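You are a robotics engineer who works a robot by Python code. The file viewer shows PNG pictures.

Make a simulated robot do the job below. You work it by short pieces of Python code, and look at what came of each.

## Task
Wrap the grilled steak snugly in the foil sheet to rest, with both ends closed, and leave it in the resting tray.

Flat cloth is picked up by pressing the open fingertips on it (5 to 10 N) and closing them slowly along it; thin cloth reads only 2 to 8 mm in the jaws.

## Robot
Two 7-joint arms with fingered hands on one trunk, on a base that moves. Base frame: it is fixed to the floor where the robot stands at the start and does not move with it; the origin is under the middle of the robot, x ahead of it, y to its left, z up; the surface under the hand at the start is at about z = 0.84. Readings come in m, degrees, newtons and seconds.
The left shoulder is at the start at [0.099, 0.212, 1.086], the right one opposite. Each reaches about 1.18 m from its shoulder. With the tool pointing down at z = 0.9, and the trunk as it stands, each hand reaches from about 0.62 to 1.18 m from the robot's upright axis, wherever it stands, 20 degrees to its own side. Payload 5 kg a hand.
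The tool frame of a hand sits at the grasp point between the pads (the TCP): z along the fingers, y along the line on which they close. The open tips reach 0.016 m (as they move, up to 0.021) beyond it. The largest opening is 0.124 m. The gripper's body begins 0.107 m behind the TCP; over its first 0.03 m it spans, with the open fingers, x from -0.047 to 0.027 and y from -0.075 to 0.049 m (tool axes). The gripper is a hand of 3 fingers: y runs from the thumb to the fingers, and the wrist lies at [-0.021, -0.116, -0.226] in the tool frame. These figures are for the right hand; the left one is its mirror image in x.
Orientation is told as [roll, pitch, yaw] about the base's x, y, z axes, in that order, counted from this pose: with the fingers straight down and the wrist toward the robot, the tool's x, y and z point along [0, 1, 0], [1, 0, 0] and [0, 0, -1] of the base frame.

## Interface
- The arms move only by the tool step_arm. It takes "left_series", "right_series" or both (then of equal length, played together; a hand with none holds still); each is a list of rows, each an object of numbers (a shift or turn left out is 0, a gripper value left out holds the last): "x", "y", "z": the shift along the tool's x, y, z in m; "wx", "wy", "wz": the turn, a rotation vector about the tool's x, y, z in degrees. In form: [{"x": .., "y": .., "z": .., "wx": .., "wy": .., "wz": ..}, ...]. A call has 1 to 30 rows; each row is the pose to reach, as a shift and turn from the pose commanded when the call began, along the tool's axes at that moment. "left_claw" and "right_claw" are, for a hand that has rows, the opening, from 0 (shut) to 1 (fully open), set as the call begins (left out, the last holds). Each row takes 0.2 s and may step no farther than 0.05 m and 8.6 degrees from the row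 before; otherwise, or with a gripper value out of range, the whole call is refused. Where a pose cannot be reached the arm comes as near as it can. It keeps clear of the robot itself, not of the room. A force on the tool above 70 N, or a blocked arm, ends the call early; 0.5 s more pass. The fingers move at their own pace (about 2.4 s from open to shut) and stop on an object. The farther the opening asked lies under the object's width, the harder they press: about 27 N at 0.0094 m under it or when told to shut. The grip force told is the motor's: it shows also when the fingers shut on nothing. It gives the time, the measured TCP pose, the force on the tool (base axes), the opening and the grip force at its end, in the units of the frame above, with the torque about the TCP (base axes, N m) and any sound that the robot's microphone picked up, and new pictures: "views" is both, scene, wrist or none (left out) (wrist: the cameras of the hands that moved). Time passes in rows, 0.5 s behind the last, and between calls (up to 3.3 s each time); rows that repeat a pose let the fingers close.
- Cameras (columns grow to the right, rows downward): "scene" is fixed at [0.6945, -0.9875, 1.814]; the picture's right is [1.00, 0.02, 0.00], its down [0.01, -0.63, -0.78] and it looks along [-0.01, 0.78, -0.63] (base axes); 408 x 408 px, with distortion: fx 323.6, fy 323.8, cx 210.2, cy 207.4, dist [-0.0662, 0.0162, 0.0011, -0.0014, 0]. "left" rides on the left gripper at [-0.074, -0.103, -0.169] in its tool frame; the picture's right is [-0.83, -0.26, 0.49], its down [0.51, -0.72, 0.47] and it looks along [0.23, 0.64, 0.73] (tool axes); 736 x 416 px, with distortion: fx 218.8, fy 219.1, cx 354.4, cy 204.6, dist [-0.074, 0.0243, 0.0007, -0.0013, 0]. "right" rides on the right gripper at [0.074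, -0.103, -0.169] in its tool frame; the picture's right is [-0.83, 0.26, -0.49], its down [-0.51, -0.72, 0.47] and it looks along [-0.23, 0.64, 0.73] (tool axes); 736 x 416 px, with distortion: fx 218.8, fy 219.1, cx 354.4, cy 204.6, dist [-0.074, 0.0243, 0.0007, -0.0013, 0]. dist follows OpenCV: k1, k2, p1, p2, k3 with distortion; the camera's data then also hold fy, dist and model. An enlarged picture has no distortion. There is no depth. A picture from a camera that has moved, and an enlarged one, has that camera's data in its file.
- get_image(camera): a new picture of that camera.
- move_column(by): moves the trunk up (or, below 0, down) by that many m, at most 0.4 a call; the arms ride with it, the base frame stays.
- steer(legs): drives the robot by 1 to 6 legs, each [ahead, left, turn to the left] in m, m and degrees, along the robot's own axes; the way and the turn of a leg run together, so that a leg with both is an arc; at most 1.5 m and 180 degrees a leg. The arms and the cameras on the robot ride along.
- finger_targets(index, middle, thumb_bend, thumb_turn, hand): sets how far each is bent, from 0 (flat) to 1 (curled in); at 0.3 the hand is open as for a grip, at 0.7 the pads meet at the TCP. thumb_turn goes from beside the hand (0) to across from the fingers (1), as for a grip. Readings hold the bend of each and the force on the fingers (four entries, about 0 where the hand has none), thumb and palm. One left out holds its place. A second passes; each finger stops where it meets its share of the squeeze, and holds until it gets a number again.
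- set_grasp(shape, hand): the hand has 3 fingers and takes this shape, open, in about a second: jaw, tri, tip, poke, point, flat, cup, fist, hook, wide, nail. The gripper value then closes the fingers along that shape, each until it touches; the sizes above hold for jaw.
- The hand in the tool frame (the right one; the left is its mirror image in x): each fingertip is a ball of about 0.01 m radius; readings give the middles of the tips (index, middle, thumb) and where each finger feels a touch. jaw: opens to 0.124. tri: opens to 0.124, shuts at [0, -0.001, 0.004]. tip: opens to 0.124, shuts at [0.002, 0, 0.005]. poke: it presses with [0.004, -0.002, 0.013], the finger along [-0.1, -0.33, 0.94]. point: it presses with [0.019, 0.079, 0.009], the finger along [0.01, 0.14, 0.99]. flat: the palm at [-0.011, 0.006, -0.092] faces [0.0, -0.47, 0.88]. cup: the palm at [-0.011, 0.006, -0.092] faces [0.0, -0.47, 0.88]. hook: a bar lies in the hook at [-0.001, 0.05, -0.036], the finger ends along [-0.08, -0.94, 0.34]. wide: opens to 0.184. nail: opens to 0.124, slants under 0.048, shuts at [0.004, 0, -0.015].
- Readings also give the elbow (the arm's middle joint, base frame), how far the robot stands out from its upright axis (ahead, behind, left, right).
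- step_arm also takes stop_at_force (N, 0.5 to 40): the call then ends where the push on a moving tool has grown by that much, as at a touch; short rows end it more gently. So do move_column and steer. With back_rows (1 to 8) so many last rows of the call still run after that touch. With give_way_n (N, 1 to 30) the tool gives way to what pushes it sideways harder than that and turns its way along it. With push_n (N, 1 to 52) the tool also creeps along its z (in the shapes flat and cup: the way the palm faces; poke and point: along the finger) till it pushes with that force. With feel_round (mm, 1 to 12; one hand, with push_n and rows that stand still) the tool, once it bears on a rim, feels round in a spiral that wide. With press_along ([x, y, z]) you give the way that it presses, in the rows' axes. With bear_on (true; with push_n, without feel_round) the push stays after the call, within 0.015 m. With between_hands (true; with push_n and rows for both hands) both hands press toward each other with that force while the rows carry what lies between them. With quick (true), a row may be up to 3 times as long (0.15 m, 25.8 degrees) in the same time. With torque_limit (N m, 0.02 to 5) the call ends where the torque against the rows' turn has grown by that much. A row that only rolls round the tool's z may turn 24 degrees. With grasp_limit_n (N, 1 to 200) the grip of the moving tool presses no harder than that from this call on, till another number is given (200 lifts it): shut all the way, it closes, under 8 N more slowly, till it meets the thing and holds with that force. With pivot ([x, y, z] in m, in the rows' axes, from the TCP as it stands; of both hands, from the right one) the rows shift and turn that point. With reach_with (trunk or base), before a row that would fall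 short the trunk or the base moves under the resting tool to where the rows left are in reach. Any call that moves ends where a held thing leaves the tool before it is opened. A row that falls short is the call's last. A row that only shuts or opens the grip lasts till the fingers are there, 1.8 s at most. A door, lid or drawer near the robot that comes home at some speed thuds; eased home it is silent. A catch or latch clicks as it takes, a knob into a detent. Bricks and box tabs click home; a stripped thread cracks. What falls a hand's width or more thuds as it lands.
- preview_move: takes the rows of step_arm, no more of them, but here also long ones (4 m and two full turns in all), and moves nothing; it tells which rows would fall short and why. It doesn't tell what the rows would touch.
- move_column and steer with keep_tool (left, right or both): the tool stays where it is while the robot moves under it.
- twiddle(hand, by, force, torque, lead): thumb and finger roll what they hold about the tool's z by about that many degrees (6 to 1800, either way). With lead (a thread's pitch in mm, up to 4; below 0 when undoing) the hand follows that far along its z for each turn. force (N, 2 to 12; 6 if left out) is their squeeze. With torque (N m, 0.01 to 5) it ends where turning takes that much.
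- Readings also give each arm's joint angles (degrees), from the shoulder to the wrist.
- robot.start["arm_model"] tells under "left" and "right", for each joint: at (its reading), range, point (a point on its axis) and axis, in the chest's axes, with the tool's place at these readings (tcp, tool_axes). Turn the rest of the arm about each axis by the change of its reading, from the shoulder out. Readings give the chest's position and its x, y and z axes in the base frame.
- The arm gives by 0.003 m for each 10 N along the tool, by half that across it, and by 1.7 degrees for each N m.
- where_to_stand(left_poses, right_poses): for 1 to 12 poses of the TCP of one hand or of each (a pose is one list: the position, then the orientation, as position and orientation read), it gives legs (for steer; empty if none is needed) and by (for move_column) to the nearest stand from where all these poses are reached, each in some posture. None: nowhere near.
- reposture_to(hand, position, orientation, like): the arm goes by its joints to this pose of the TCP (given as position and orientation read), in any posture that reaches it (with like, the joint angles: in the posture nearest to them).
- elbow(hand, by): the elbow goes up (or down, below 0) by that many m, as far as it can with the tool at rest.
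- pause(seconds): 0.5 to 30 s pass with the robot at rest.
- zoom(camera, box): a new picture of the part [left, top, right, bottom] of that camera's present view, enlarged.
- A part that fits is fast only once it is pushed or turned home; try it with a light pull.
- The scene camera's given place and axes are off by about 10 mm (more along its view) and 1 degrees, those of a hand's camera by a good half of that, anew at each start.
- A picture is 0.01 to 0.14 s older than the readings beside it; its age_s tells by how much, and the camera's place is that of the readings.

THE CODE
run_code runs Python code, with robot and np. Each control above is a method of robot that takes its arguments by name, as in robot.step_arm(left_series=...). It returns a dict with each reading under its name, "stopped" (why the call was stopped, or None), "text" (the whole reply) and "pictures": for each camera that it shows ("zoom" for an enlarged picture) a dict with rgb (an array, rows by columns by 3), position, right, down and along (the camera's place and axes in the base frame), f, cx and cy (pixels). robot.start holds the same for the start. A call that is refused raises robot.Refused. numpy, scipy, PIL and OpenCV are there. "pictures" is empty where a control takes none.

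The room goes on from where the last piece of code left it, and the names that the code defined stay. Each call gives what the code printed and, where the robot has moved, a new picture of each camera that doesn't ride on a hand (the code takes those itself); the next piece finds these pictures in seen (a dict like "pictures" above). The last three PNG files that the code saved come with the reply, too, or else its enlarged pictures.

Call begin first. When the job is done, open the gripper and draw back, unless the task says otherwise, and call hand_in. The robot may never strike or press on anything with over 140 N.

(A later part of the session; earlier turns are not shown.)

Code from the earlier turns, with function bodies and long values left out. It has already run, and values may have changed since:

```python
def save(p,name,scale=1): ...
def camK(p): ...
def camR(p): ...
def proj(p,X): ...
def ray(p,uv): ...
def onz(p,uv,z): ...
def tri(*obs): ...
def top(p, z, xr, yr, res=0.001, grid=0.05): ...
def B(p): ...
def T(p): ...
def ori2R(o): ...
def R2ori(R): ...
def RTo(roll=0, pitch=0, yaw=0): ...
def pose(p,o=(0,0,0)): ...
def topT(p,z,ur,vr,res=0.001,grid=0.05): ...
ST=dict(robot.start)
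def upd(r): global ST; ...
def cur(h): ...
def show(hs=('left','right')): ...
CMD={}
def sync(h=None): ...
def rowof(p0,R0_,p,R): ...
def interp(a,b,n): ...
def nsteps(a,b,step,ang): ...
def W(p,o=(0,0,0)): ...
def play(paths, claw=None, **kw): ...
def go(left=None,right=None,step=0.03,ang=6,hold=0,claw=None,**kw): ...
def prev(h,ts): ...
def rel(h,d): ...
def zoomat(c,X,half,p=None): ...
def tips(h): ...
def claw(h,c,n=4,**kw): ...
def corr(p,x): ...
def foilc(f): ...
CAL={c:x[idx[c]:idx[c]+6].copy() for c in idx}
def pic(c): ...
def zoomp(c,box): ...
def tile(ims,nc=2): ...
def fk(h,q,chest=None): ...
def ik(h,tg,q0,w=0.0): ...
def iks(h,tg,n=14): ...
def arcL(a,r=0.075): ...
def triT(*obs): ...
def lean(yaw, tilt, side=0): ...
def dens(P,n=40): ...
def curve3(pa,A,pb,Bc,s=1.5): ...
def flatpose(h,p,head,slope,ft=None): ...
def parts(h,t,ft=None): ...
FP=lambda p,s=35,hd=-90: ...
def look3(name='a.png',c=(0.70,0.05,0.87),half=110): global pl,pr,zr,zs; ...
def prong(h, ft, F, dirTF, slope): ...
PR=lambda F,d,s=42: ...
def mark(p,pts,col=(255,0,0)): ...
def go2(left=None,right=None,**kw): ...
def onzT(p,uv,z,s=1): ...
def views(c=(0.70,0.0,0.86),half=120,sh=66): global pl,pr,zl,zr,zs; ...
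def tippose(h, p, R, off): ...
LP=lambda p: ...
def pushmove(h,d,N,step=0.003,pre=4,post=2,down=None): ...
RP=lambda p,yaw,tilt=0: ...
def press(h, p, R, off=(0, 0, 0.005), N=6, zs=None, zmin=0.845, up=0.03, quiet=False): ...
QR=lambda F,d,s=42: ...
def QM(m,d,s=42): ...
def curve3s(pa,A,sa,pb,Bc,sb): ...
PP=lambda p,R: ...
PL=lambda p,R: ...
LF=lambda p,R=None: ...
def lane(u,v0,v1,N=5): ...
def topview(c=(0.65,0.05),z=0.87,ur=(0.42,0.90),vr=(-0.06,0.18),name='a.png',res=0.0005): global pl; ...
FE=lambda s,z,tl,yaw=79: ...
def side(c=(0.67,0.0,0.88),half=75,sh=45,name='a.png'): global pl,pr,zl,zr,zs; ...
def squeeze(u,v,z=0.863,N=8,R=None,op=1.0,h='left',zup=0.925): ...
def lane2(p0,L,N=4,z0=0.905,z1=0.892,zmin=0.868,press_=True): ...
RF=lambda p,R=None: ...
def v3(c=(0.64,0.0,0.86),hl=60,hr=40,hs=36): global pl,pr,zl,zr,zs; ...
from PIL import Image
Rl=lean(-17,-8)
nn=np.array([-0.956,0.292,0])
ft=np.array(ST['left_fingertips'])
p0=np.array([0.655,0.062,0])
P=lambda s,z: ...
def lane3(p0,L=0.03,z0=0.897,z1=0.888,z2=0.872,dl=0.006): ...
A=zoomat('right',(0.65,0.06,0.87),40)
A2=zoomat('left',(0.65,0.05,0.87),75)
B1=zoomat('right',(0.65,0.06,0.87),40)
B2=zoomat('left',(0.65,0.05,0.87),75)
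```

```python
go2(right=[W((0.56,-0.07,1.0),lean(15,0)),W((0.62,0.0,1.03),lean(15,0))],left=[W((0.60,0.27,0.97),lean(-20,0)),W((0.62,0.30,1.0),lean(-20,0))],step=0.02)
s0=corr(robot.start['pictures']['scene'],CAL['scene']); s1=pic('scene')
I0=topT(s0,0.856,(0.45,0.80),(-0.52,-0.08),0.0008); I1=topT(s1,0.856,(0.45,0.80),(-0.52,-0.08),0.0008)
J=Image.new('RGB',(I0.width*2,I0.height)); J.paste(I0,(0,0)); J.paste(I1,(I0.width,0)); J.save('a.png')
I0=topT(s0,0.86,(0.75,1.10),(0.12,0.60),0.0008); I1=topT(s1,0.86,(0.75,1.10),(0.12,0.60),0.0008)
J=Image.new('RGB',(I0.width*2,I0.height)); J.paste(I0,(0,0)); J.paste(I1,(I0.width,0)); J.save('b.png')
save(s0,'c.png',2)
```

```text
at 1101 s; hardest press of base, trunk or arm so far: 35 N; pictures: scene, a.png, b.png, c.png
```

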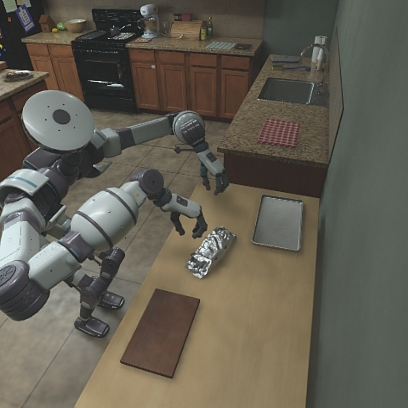

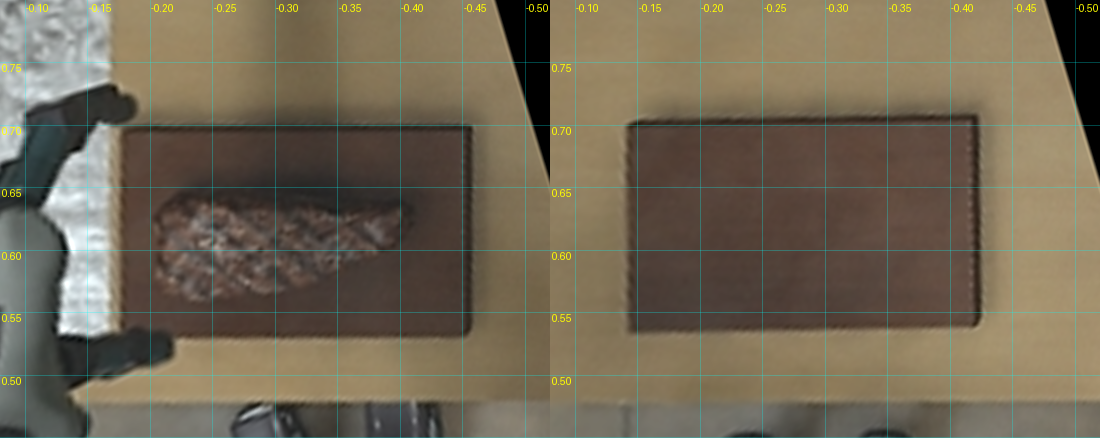

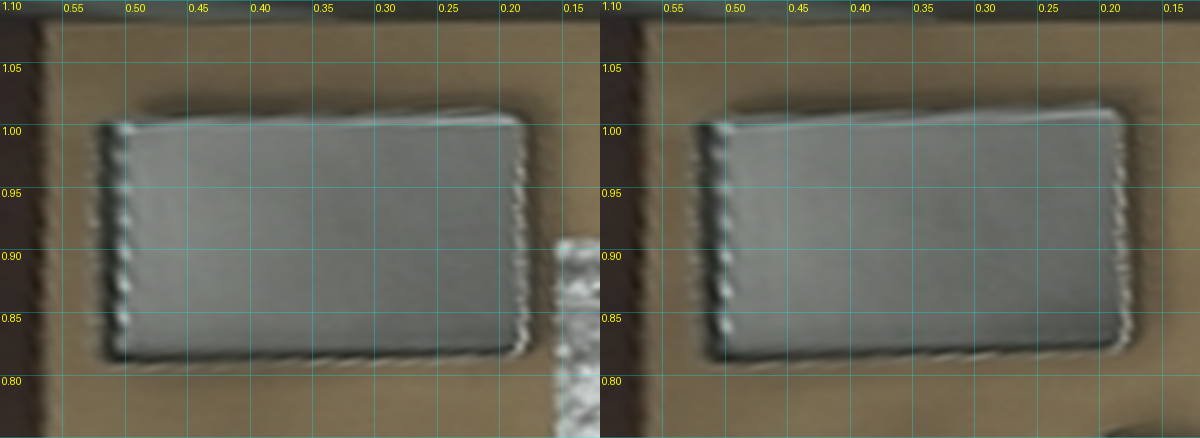

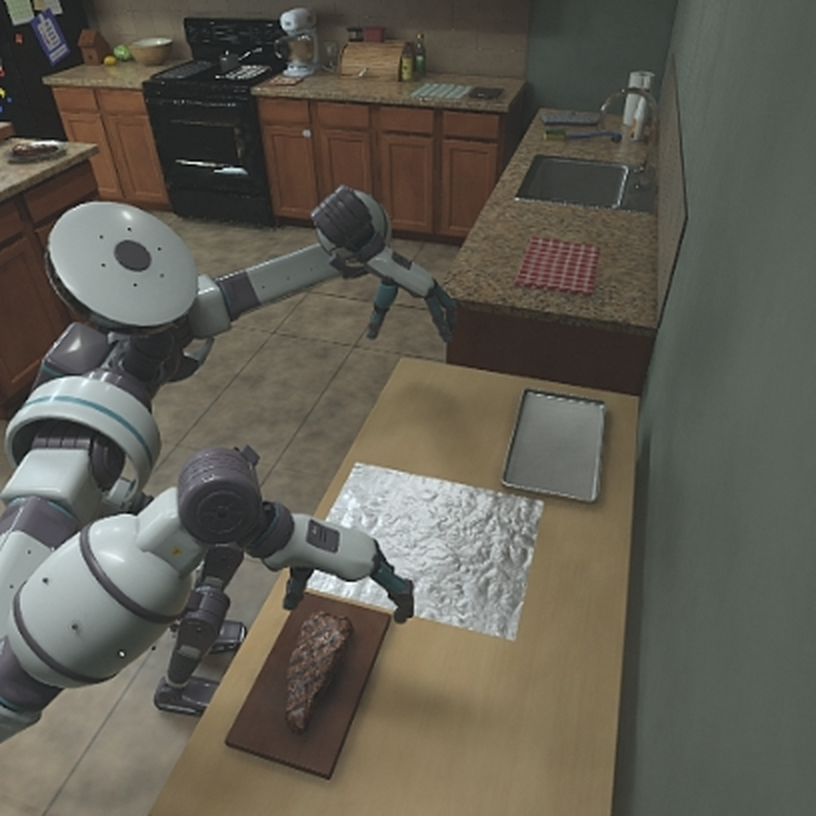

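```python
claw('right',0.6,6)
Rb=lean(9.6,0)
print(prev('right',[W((0.62,-0.10,0.95),Rb),W((0.62,-0.10,0.858),Rb),W((0.62,-0.16,0.858),Rb)]))
go2(right=[W((0.62,-0.10,0.97),Rb),W((0.62,-0.10,0.88),Rb)],step=0.015)
go2(right=W((0.62,-0.10,0.85),Rb),step=0.003,stop_at_force=2.5)
zb=T(CMD['right'][0])[2]+0.002
print(np.round(tips('right'),3))
go2(right=[W((0.62,-0.10,zb),Rb),W((0.617,-0.155,zb),Rb)],step=0.003,stop_at_force=12)
print(np.round(tips('right'),3)); show('right')
go2(right=[rel('right',(0,0.015,0.002)),rel('right',(0,0.015,0.08))],step=0.01)
go2(right=W((0.66,0.0,1.03),lean(15,0)),step=0.02)
s1=pic('scene')
I0=topT(s0,0.856,(0.45,0.80),(-0.52,-0.08),0.0008); I1=topT(s1,0.856,(0.45,0.80),(-0.52,-0.08),0.0008)
J=Image.new('RGB',(I0.width*2,I0.height)); J.paste(I0,(0,0)); J.paste(I1,(I0.width,0)); J.save('a.png')
```

```text
every row is in reach
right fingertips at the last pose, as now bent (base frame): [[0.603, -0.312, 0.854], [0.601, -0.336, 0.854], [0.508, -0.312, 0.854]]
stopped: stopped in row 10 (right hand): the force on the tool changed by as much as was asked; the commanded pose now lies on the row's line, as far along as the tool got
[[ 0.664 -0.083  0.851]
 [ 0.669 -0.107  0.852]
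 [ 0.573 -0.108  0.852]]
[[ 0.662 -0.139  0.852]
 [ 0.667 -0.163  0.851]
 [ 0.57  -0.163  0.853]]
right T [ 0.6178 -0.1549  0.8574] ori [0.3 0.3 9.5] F [-0.8  1.5 -0.4] gap 0.0733 gf 0.1 ff [0.0, 0.8, 0.1, 0.0, 0.5, 0.0] q [126.5, 71.7, -90.6, 124.4, 62.6, -64.1, 50.7]
at 1120 s; hardest press of base, trunk or arm so far: 35 N; pictures: scene, a.png
```

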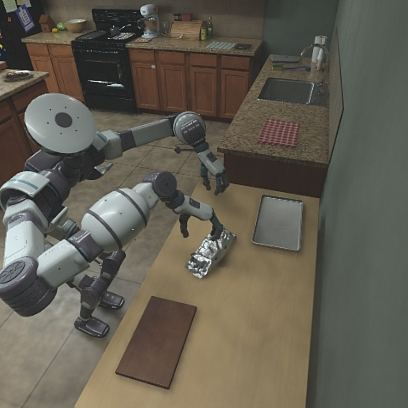

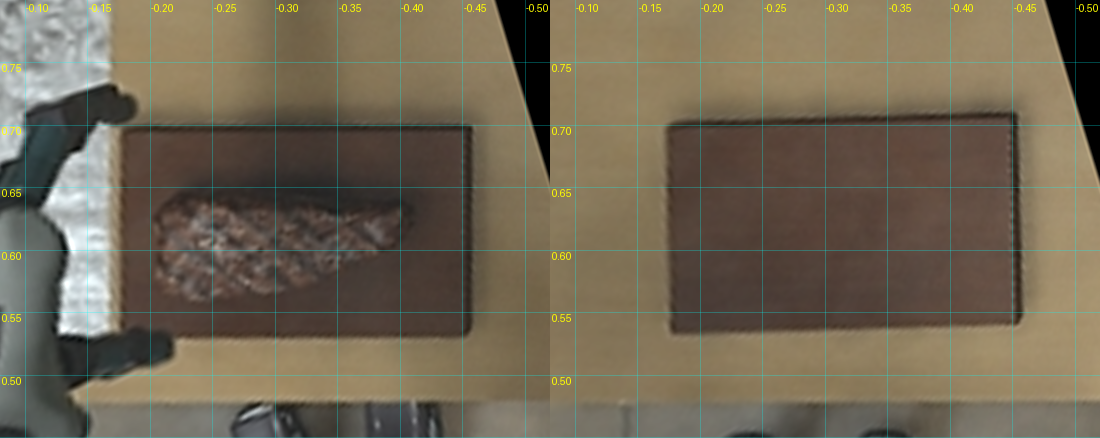

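```python
go2(right=W((0.60,-0.14,1.0),lean(25,0)),step=0.02)
print(prev('left',[W((0.91,0.42,1.02),lean(-25,-15))]))
go2(left=W((0.91,0.44,1.02),lean(-25,-15)),step=0.02)
plT=pic('left'); topT(plT,0.858,(0.76,1.08),(0.12,0.58),0.0005).save('b.png')
I=topview((0.68,0.15),0.865,(0.55,0.82),(-0.08,0.30),'a.png',0.0004)
Rp=lean(1,0)
print(prev('left',[W((0.67,0.08,0.95),lean(-15,0)),W((0.67,0.08,0.86),lean(-15,0)),W((0.80,0.22,0.93),lean(-8,0)),W((0.912,0.33,0.92),Rp),W((0.912,0.33,0.862),Rp)]))
```

```text
every row is in reach
left fingertips at the last pose, as now bent (base frame): [[0.998, 0.147, 1.011], [1.014, 0.165, 1.011], [0.971, 0.181, 1.024]]
every row is in reach
left fingertips at the last pose, as now bent (base frame): [[0.986, 0.065, 0.859], [0.992, 0.088, 0.858], [0.944, 0.084, 0.86]]
at 1128 s; hardest press of base, trunk or arm so far: 35 N; pictures: scene, b.png, a.png
```

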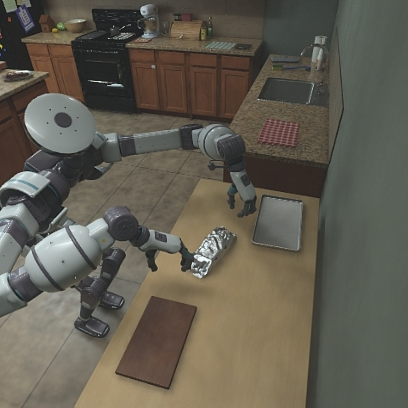

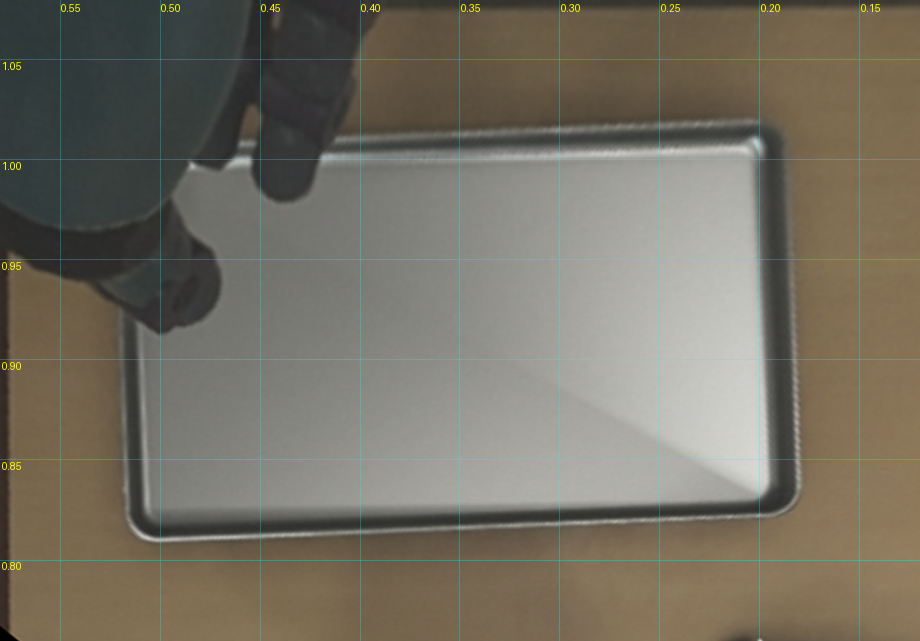

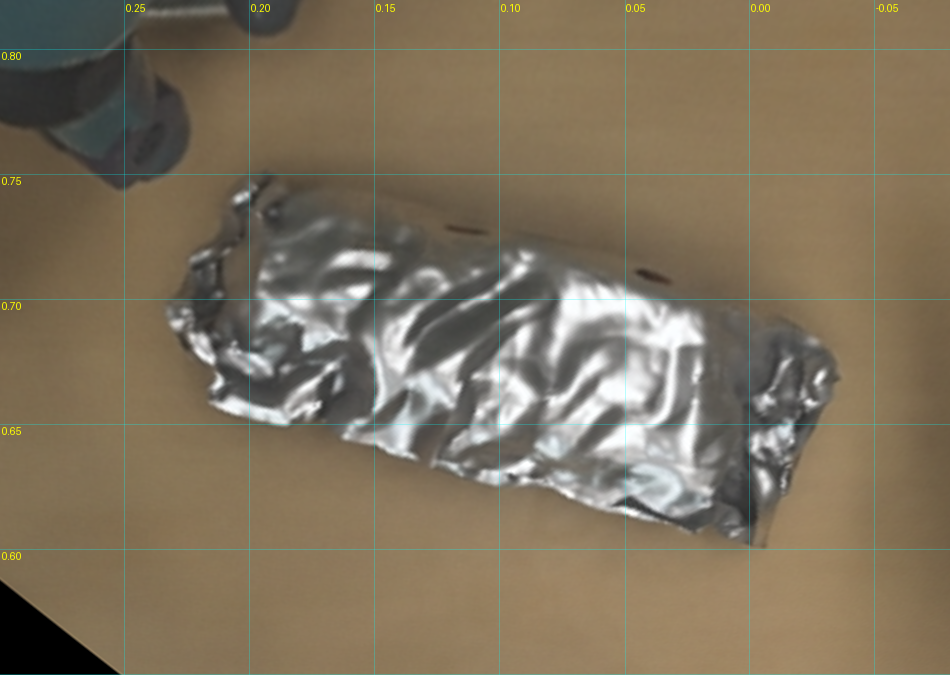

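```python
Rg=lean(-15,0); g=np.array([0.677,0.086,0])
go2(left=W(g+[0,0,0.97],Rg),step=0.02)
claw('left',1.0,9,grasp_limit_n=13)
go2(left=W(g+[0,0,0.905],Rg),step=0.01,hold=1)
print(np.round(tips('left'),3))
go2(right=W((0.64,-0.17,0.93),lean(45,10)),step=0.02)
v3((0.68,0.08,0.865),110,45,42)
```

```text
[[0.742 0.059 0.903]
 [0.749 0.082 0.903]
 [0.607 0.104 0.905]]
at 1138 s; hardest press of base, trunk or arm so far: 35 N; pictures: scene, a.png, b.png, c.png
```

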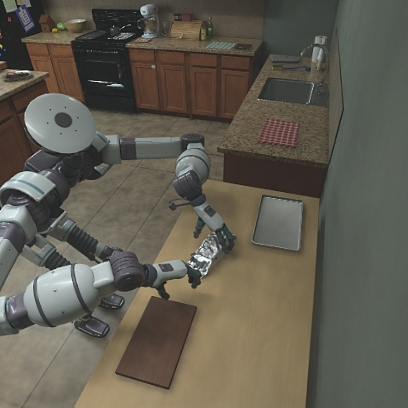

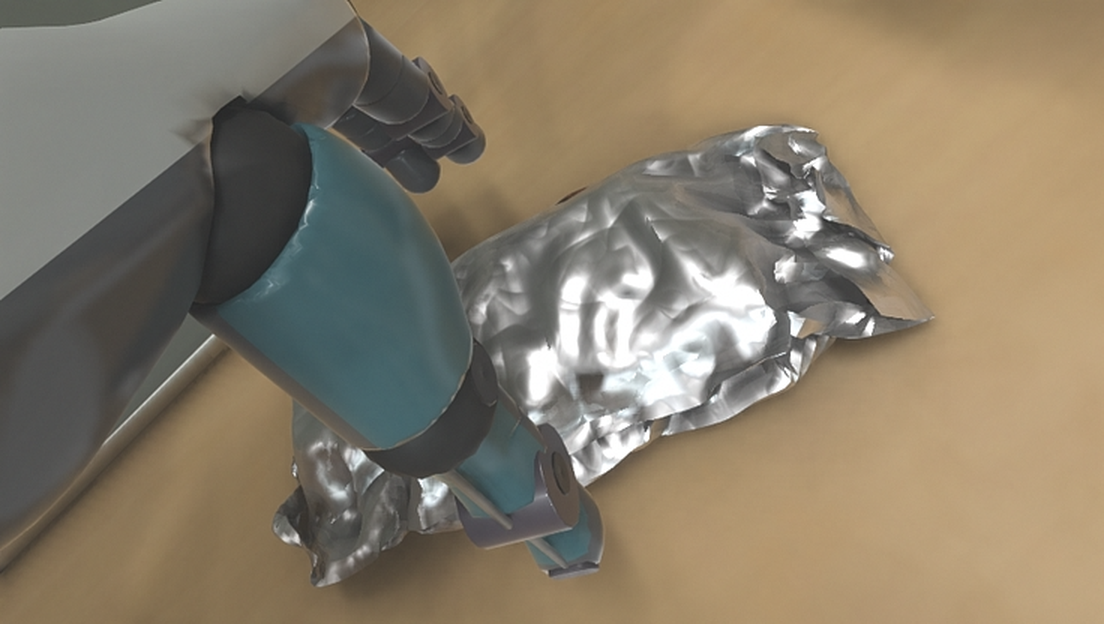

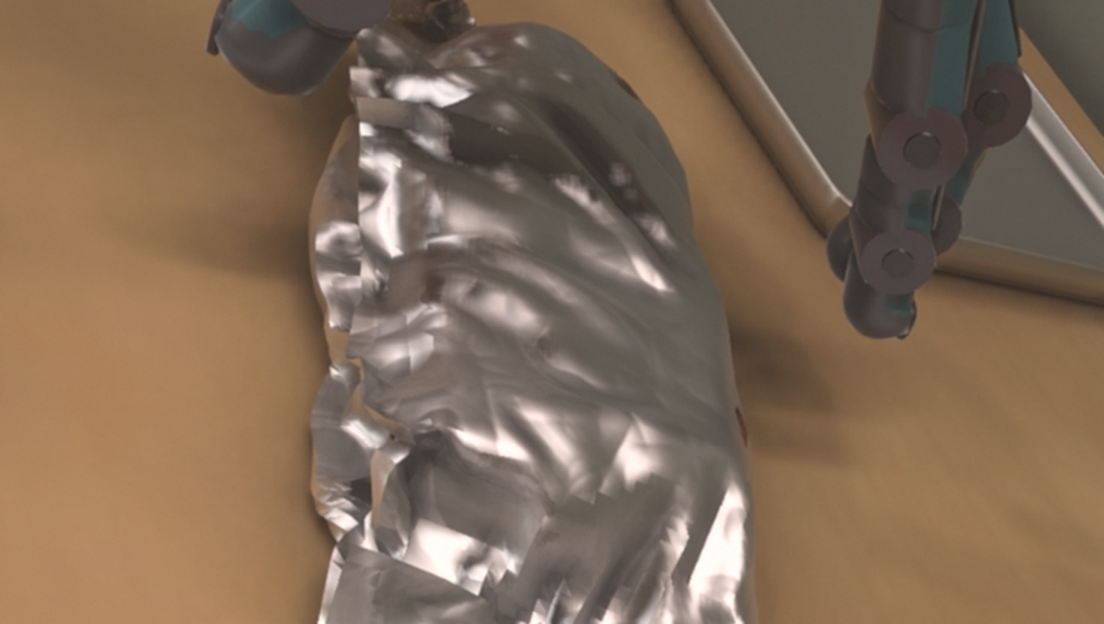

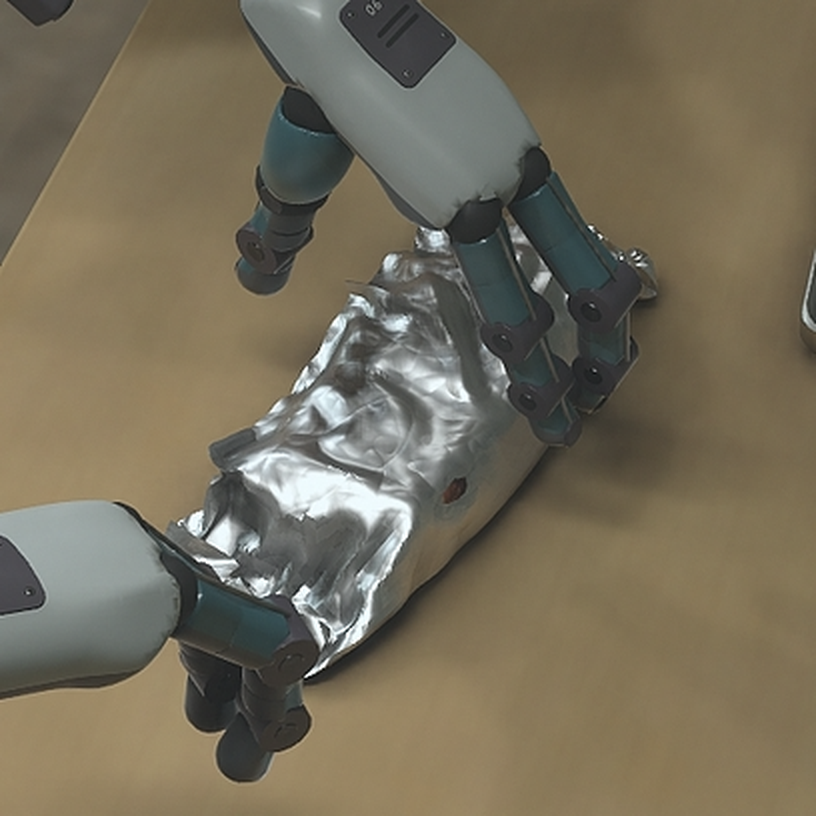

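```python
g=np.array([0.680,0.086,0])
go2(left=[W(g+[0,0,0.89],Rg),W(g+[0,0,0.858],Rg)],step=0.004,stop_at_force=4)
print(np.round(tips('left'),3))
claw('left',0.3,10,grasp_limit_n=13)
show('left'); print(np.round(tips('left'),3))
A=zoomat('right',(0.68,0.08,0.865),45); A2=zoomat('scene',(0.68,0.08,0.865),42)
r=go(left=rel('left',(0,0,0.02)),step=0.004,hold=3)
show('left'); print(ST['left_wrist_torque'] if 'left_wrist_torque' in ST else [k for k in ST if 'orq' in k])
v3((0.68,0.08,0.875),110,45,42)
```

```text
[[0.744 0.058 0.854]
 [0.751 0.082 0.853]
 [0.609 0.104 0.856]]
left T [0.6782 0.0855 0.8601] ori [  0.    0.1 -15.4] F [-1.5  0.3  0.9] gap 0.0781 gf 12.9 ff [0.9, 0.2, 0.0, 0.1, 3.6, 0.0] q [117.5, 30.8, -78.4, 110.0, 52.6, -81.3, 61.6]
[[0.723 0.064 0.856]
 [0.729 0.086 0.855]
 [0.63  0.099 0.857]]
left T [0.6803 0.0846 0.8782] ori [  0.1  -0.1 -15.5] F [-0.1  0.7 -3.1] gap 0.0775 gf 12.6 ff [0.9, 0.1, 0.0, 0.0, 3.7, 0.1] q [118.5, 30.6, -77.1, 109.9, 54.0, -82.5, 61.0]
['left_torque', 'right_torque']
at 1148 s; hardest press of base, trunk or arm so far: 35 N; pictures: scene, a.png, b.png, c.png
```

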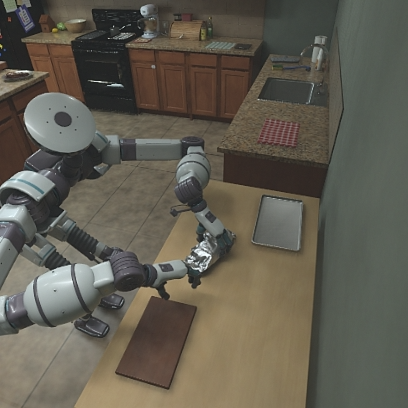

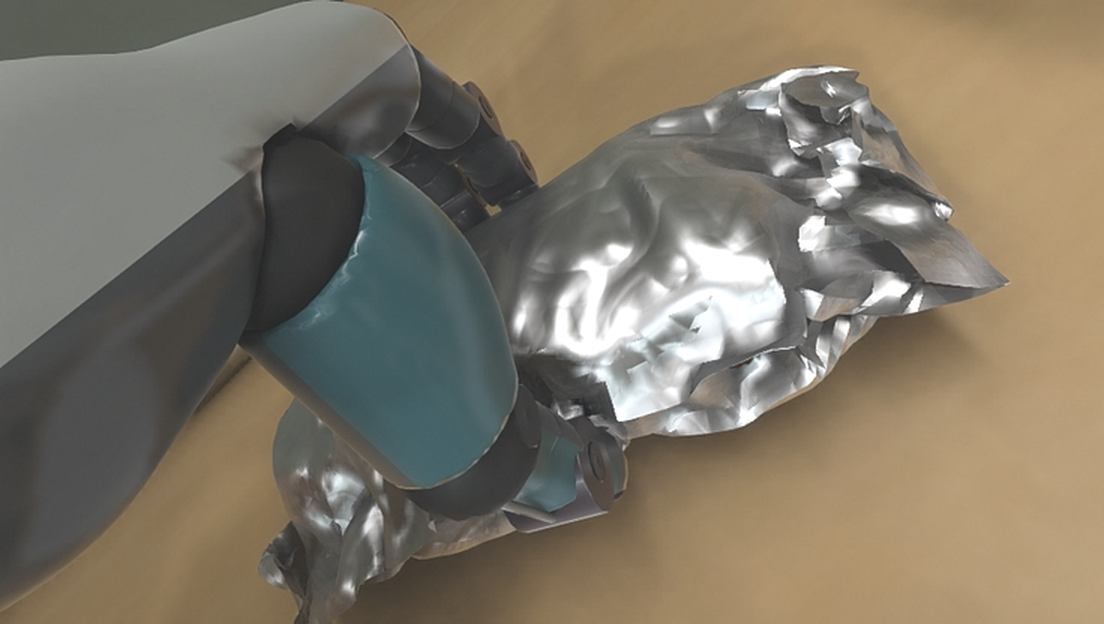

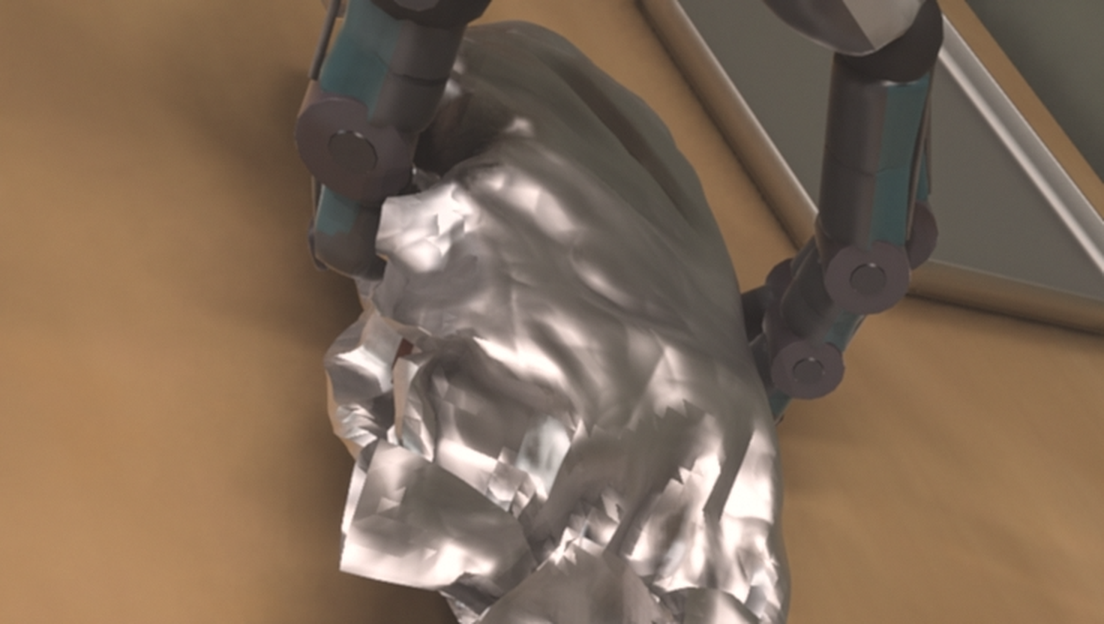

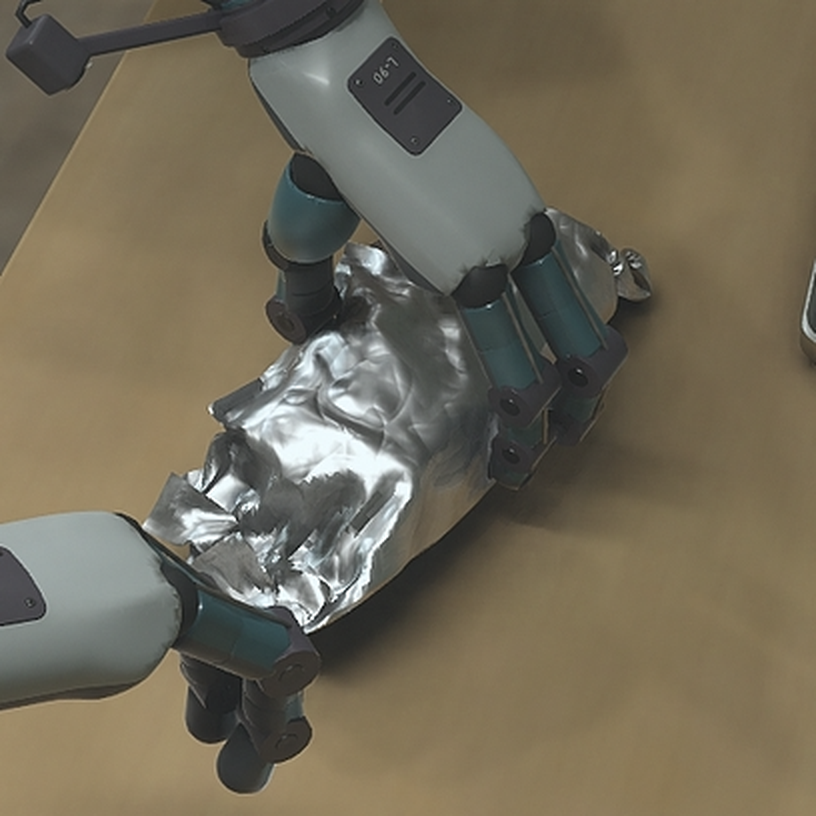

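```python
print(T(ST['left_torque']))
r=go(left=rel('left',(0,0,0.015)),step=0.004,hold=3)
show('left'); print(T(ST['left_torque']))
go2(right=W((0.56,-0.10,0.92),lean(10,10)),step=0.02)
v3((0.68,0.08,0.885),130,65,42)
```

```text
[0.0044 0.0219 0.04  ]
left T [0.6798 0.0863 0.8932] ori [  0.1  -0.1 -15.5] F [-0.1  0.2 -3.9] gap 0.0776 gf 13.3 ff [1.1, 0.1, 0.1, 0.1, 3.8, 0.0] q [119.4, 30.5, -76.2, 109.7, 55.2, -83.4, 60.5]
[-0.0079  0.029  -0.03  ]
at 1151 s; hardest press of base, trunk or arm so far: 35 N; pictures: scene, a.png, b.png, c.png
```

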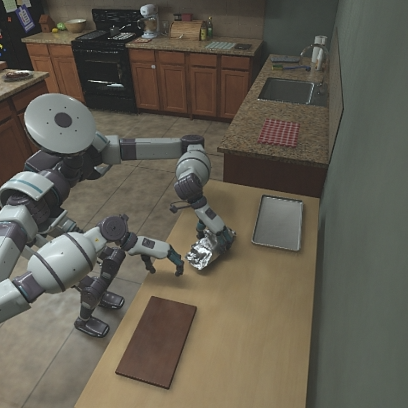

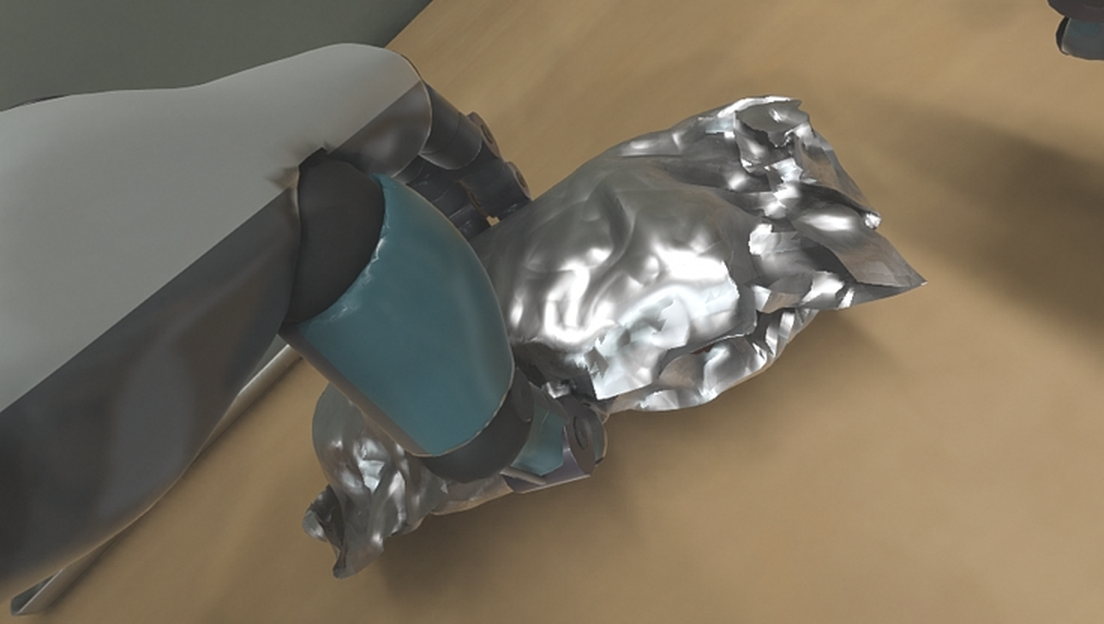

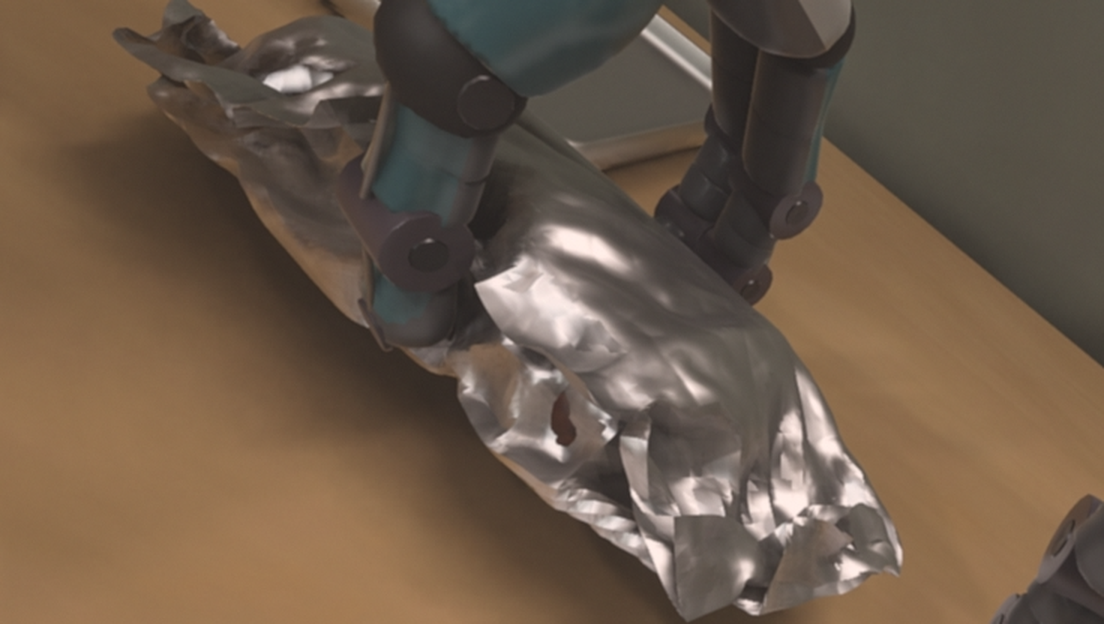

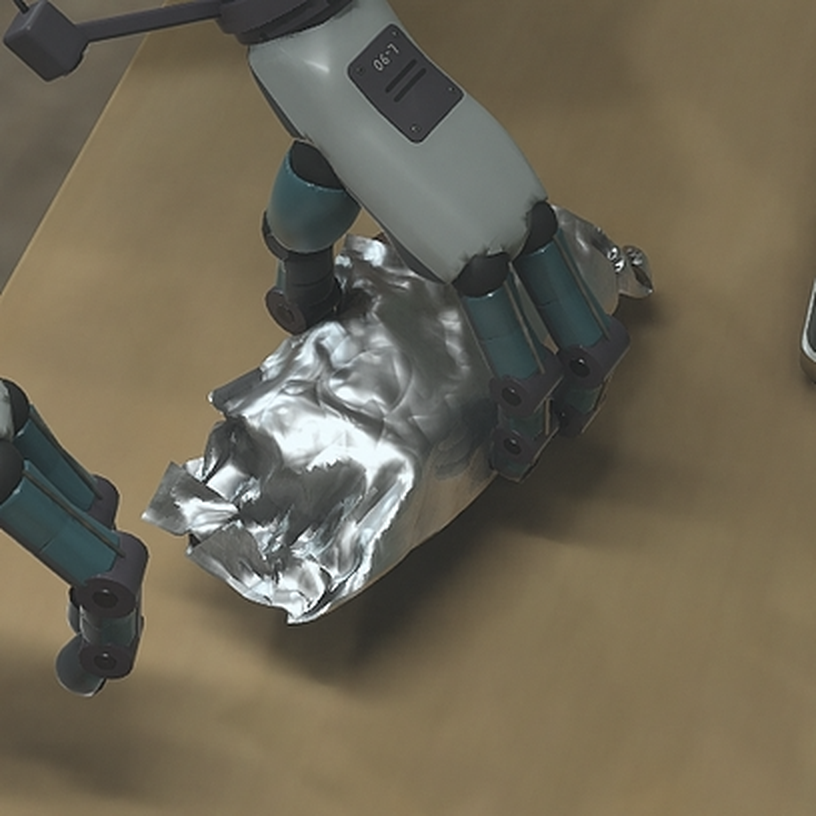

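```python
Rp=lean(2,0); gt=np.array([0.916,0.338,0])
r=go(left=[W(g+[0,0,0.935],Rg),W(gt+[0,0,0.935],Rp)],step=0.012,ang=2,hold=2)
show('left')
go2(right=[W((0.66,0.0,0.97),lean(30,0)),W((0.84,0.09,0.95),lean(45,5))],step=0.02)
show('right')
v3((0.915,0.35,0.88),170,55,36)
```

```text
left T [0.9158 0.3368 0.9358] ori [-0.1  0.   1.7] F [-0.3  0.6 -2.8] gap 0.0772 gf 13.1 ff [0.9, 0.1, 0.1, 0.0, 3.7, 0.0] q [123.6, 34.4, -73.0, 72.6, 60.3, -73.9, 38.3]
right T [0.8399 0.0884 0.9493] ori [ 0.2 -4.6 45. ] F [-0.6 -0.3  0.6] gap 0.0751 gf 0.0 ff [0.0, 0.1, 0.1, 0.1, 0.0, 0.1] q [127.7, 34.2, -82.6, 81.6, 87.4, -56.8, 4.0]
at 1164 s; hardest press of base, trunk or arm so far: 35 N; pictures: scene, a.png, b.png, c.png
```

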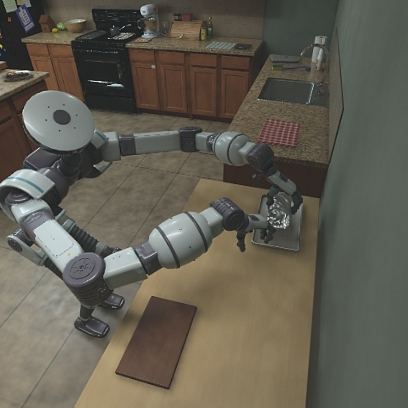

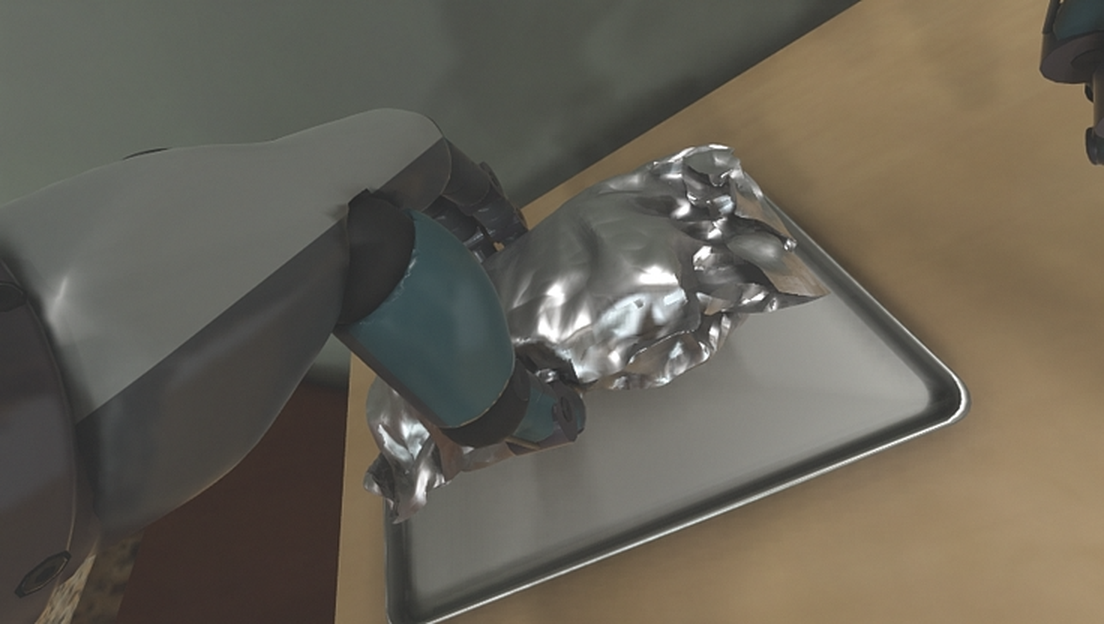

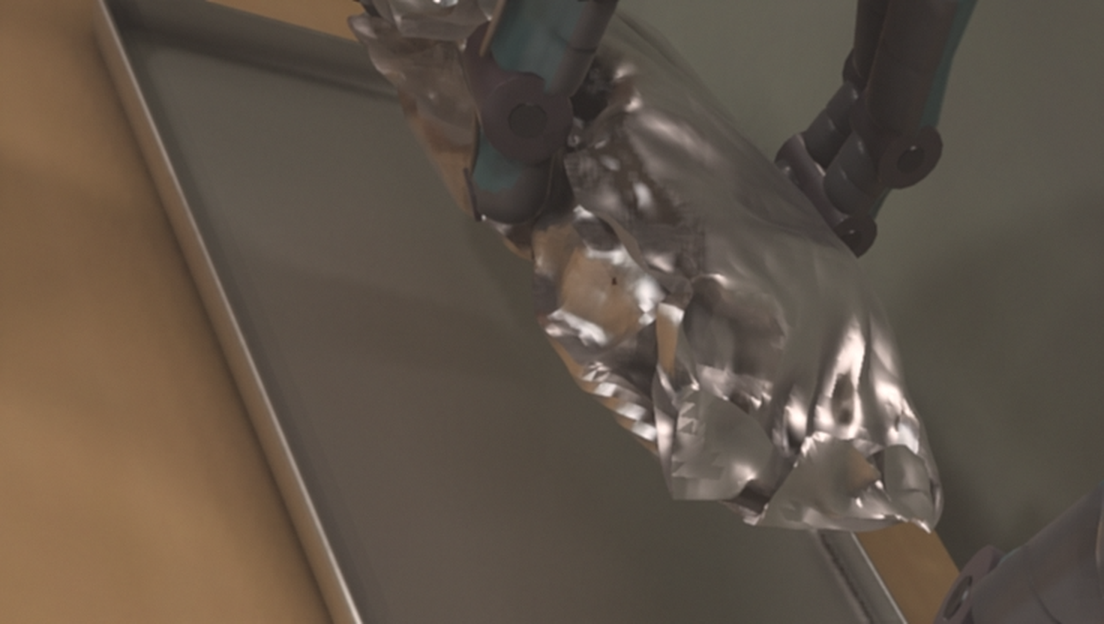

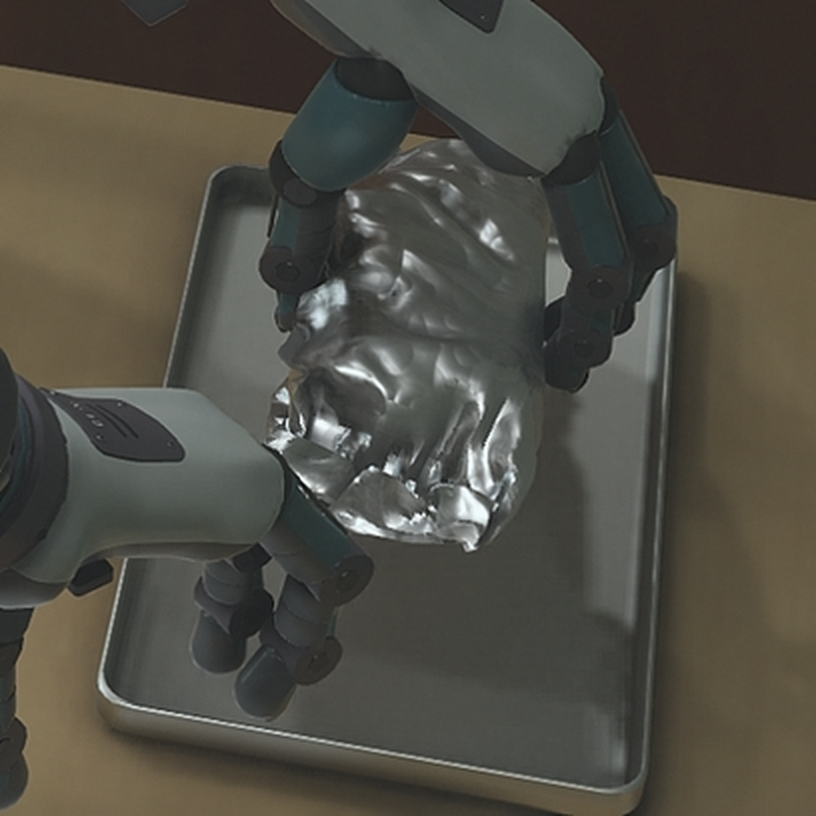

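```python
r=go(left=W(gt+[0,0,0.885],Rp),step=0.004,stop_at_force=2.5)
show('left')
go2(right=[W((0.80,0.07,0.95),lean(45,5))],step=0.02)
pl=pic('left'); topT(pl,0.86,(0.78,1.06),(0.14,0.56),0.0005).save('a.png')
save(zoomat('right',(0.915,0.33,0.87),50),'b.png',1.5); save(zoomat('scene',(0.915,0.35,0.86),36),'c.png',2)
```

```text
left T [0.9179 0.337  0.8848] ori [-0.1  0.   1.7] F [ 0.7 -0.1 -3. ] gap 0.0772 gf 13.5 ff [0.9, 0.3, 0.0, 0.0, 3.6, 0.0] q [118.8, 34.6, -73.5, 73.1, 57.6, -70.3, 39.5]
at 1168 s; hardest press of base, trunk or arm so far: 35 N; pictures: scene, a.png, b.png, c.png
```

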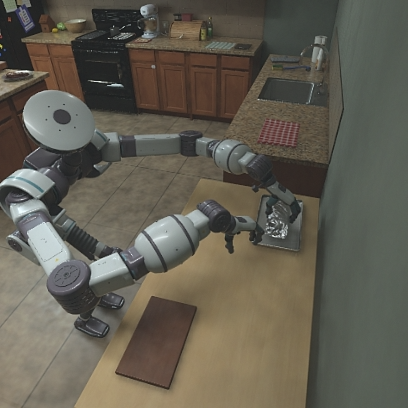

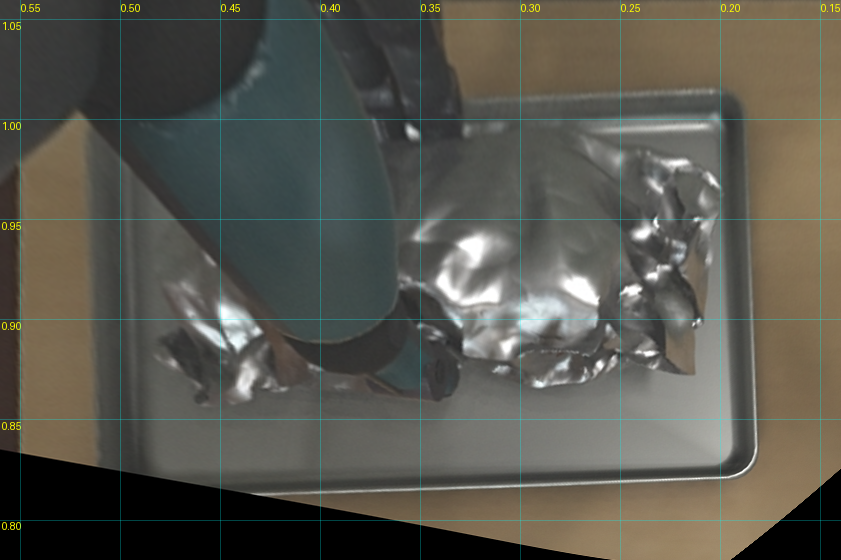

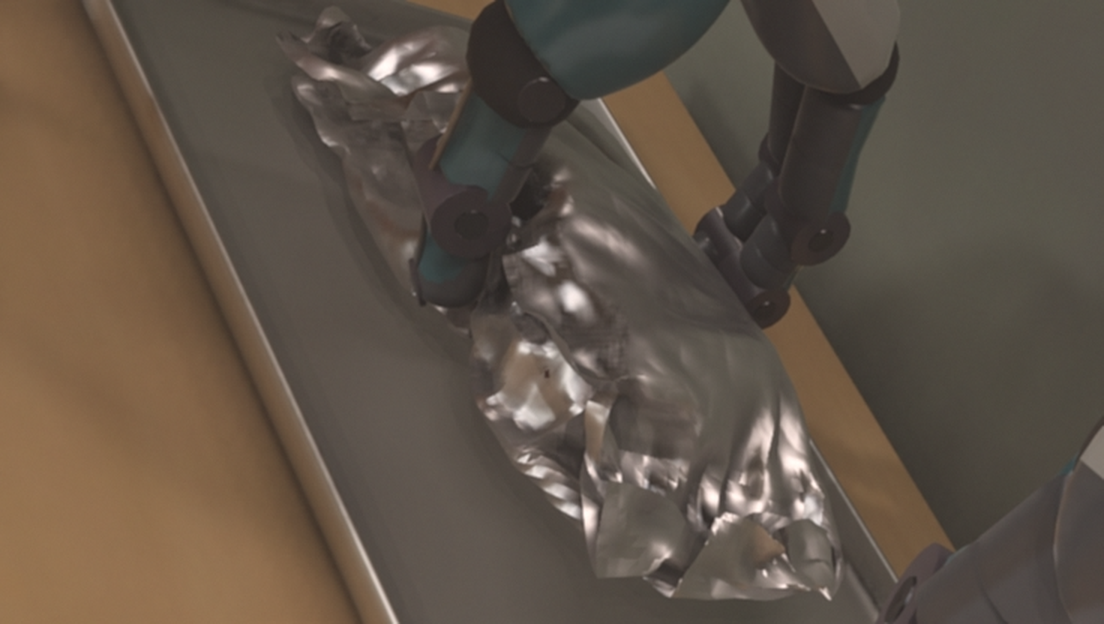

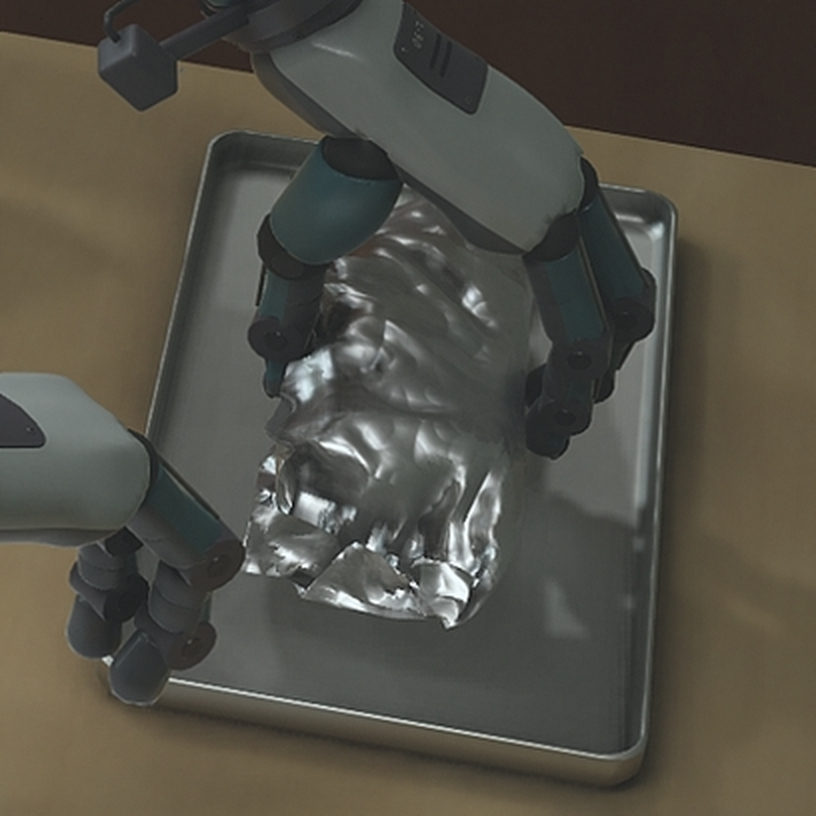

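```python
r=go2(left=W(gt+[0,0.002,0.860],Rp),step=0.003,stop_at_force=4.5)
show('left')
claw('left',0.88,8,grasp_limit_n=13)
show('left'); print(np.round(tips('left'),3))
go2(left=rel('left',(0,0,0.09)),step=0.006)
claw('left',0.2,8)
go2(left=W((0.93,0.47,1.0),lean(-25,-15)),right=W((0.84,0.08,0.95),lean(45,5)),step=0.02)
pl=pic('left'); topT(pl,0.865,(0.78,1.06),(0.14,0.56),0.0004).save('a.png')
save(zoomat('right',(0.915,0.33,0.87),50),'b.png',1.5); save(zoomat('scene',(0.915,0.35,0.86),33),'c.png',2)
```

```text
stopped: stopped in row 9 (left hand): the force on the tool changed by as much as was asked; the commanded pose now lies on the row's line, as far along as the tool got
left T [0.9174 0.3395 0.8674] ori [-0.  -0.1  1.7] F [ 0.2 -0.1 -1.4] gap 0.0772 gf 13.3 ff [1.0, 0.3, 0.0, 0.1, 3.3, 0.1] q [117.5, 34.8, -73.9, 73.2, 56.7, -69.0, 39.9]
STOPPED stopped in row 9 (left hand): the force on the tool changed by as much as was asked; the commanded pose now lies on the row's line, as far along as the tool got
left T [0.9172 0.3394 0.8674] ori [-0.1 -0.1  1.7] F [-0.   0.1  0.3] gap 0.1104 gf 0.1 ff [0.1, 0.1, 0.0, 0.0, 0.0, 0.1] q [117.4, 34.8, -73.8, 73.1, 56.8, -69.0, 39.9]
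[[0.981 0.333 0.862]
 [0.98  0.357 0.863]
 [0.851 0.337 0.864]]
at 1181 s; hardest press of base, trunk or arm so far: 35 N; pictures: scene, a.png, b.png, c.png
```

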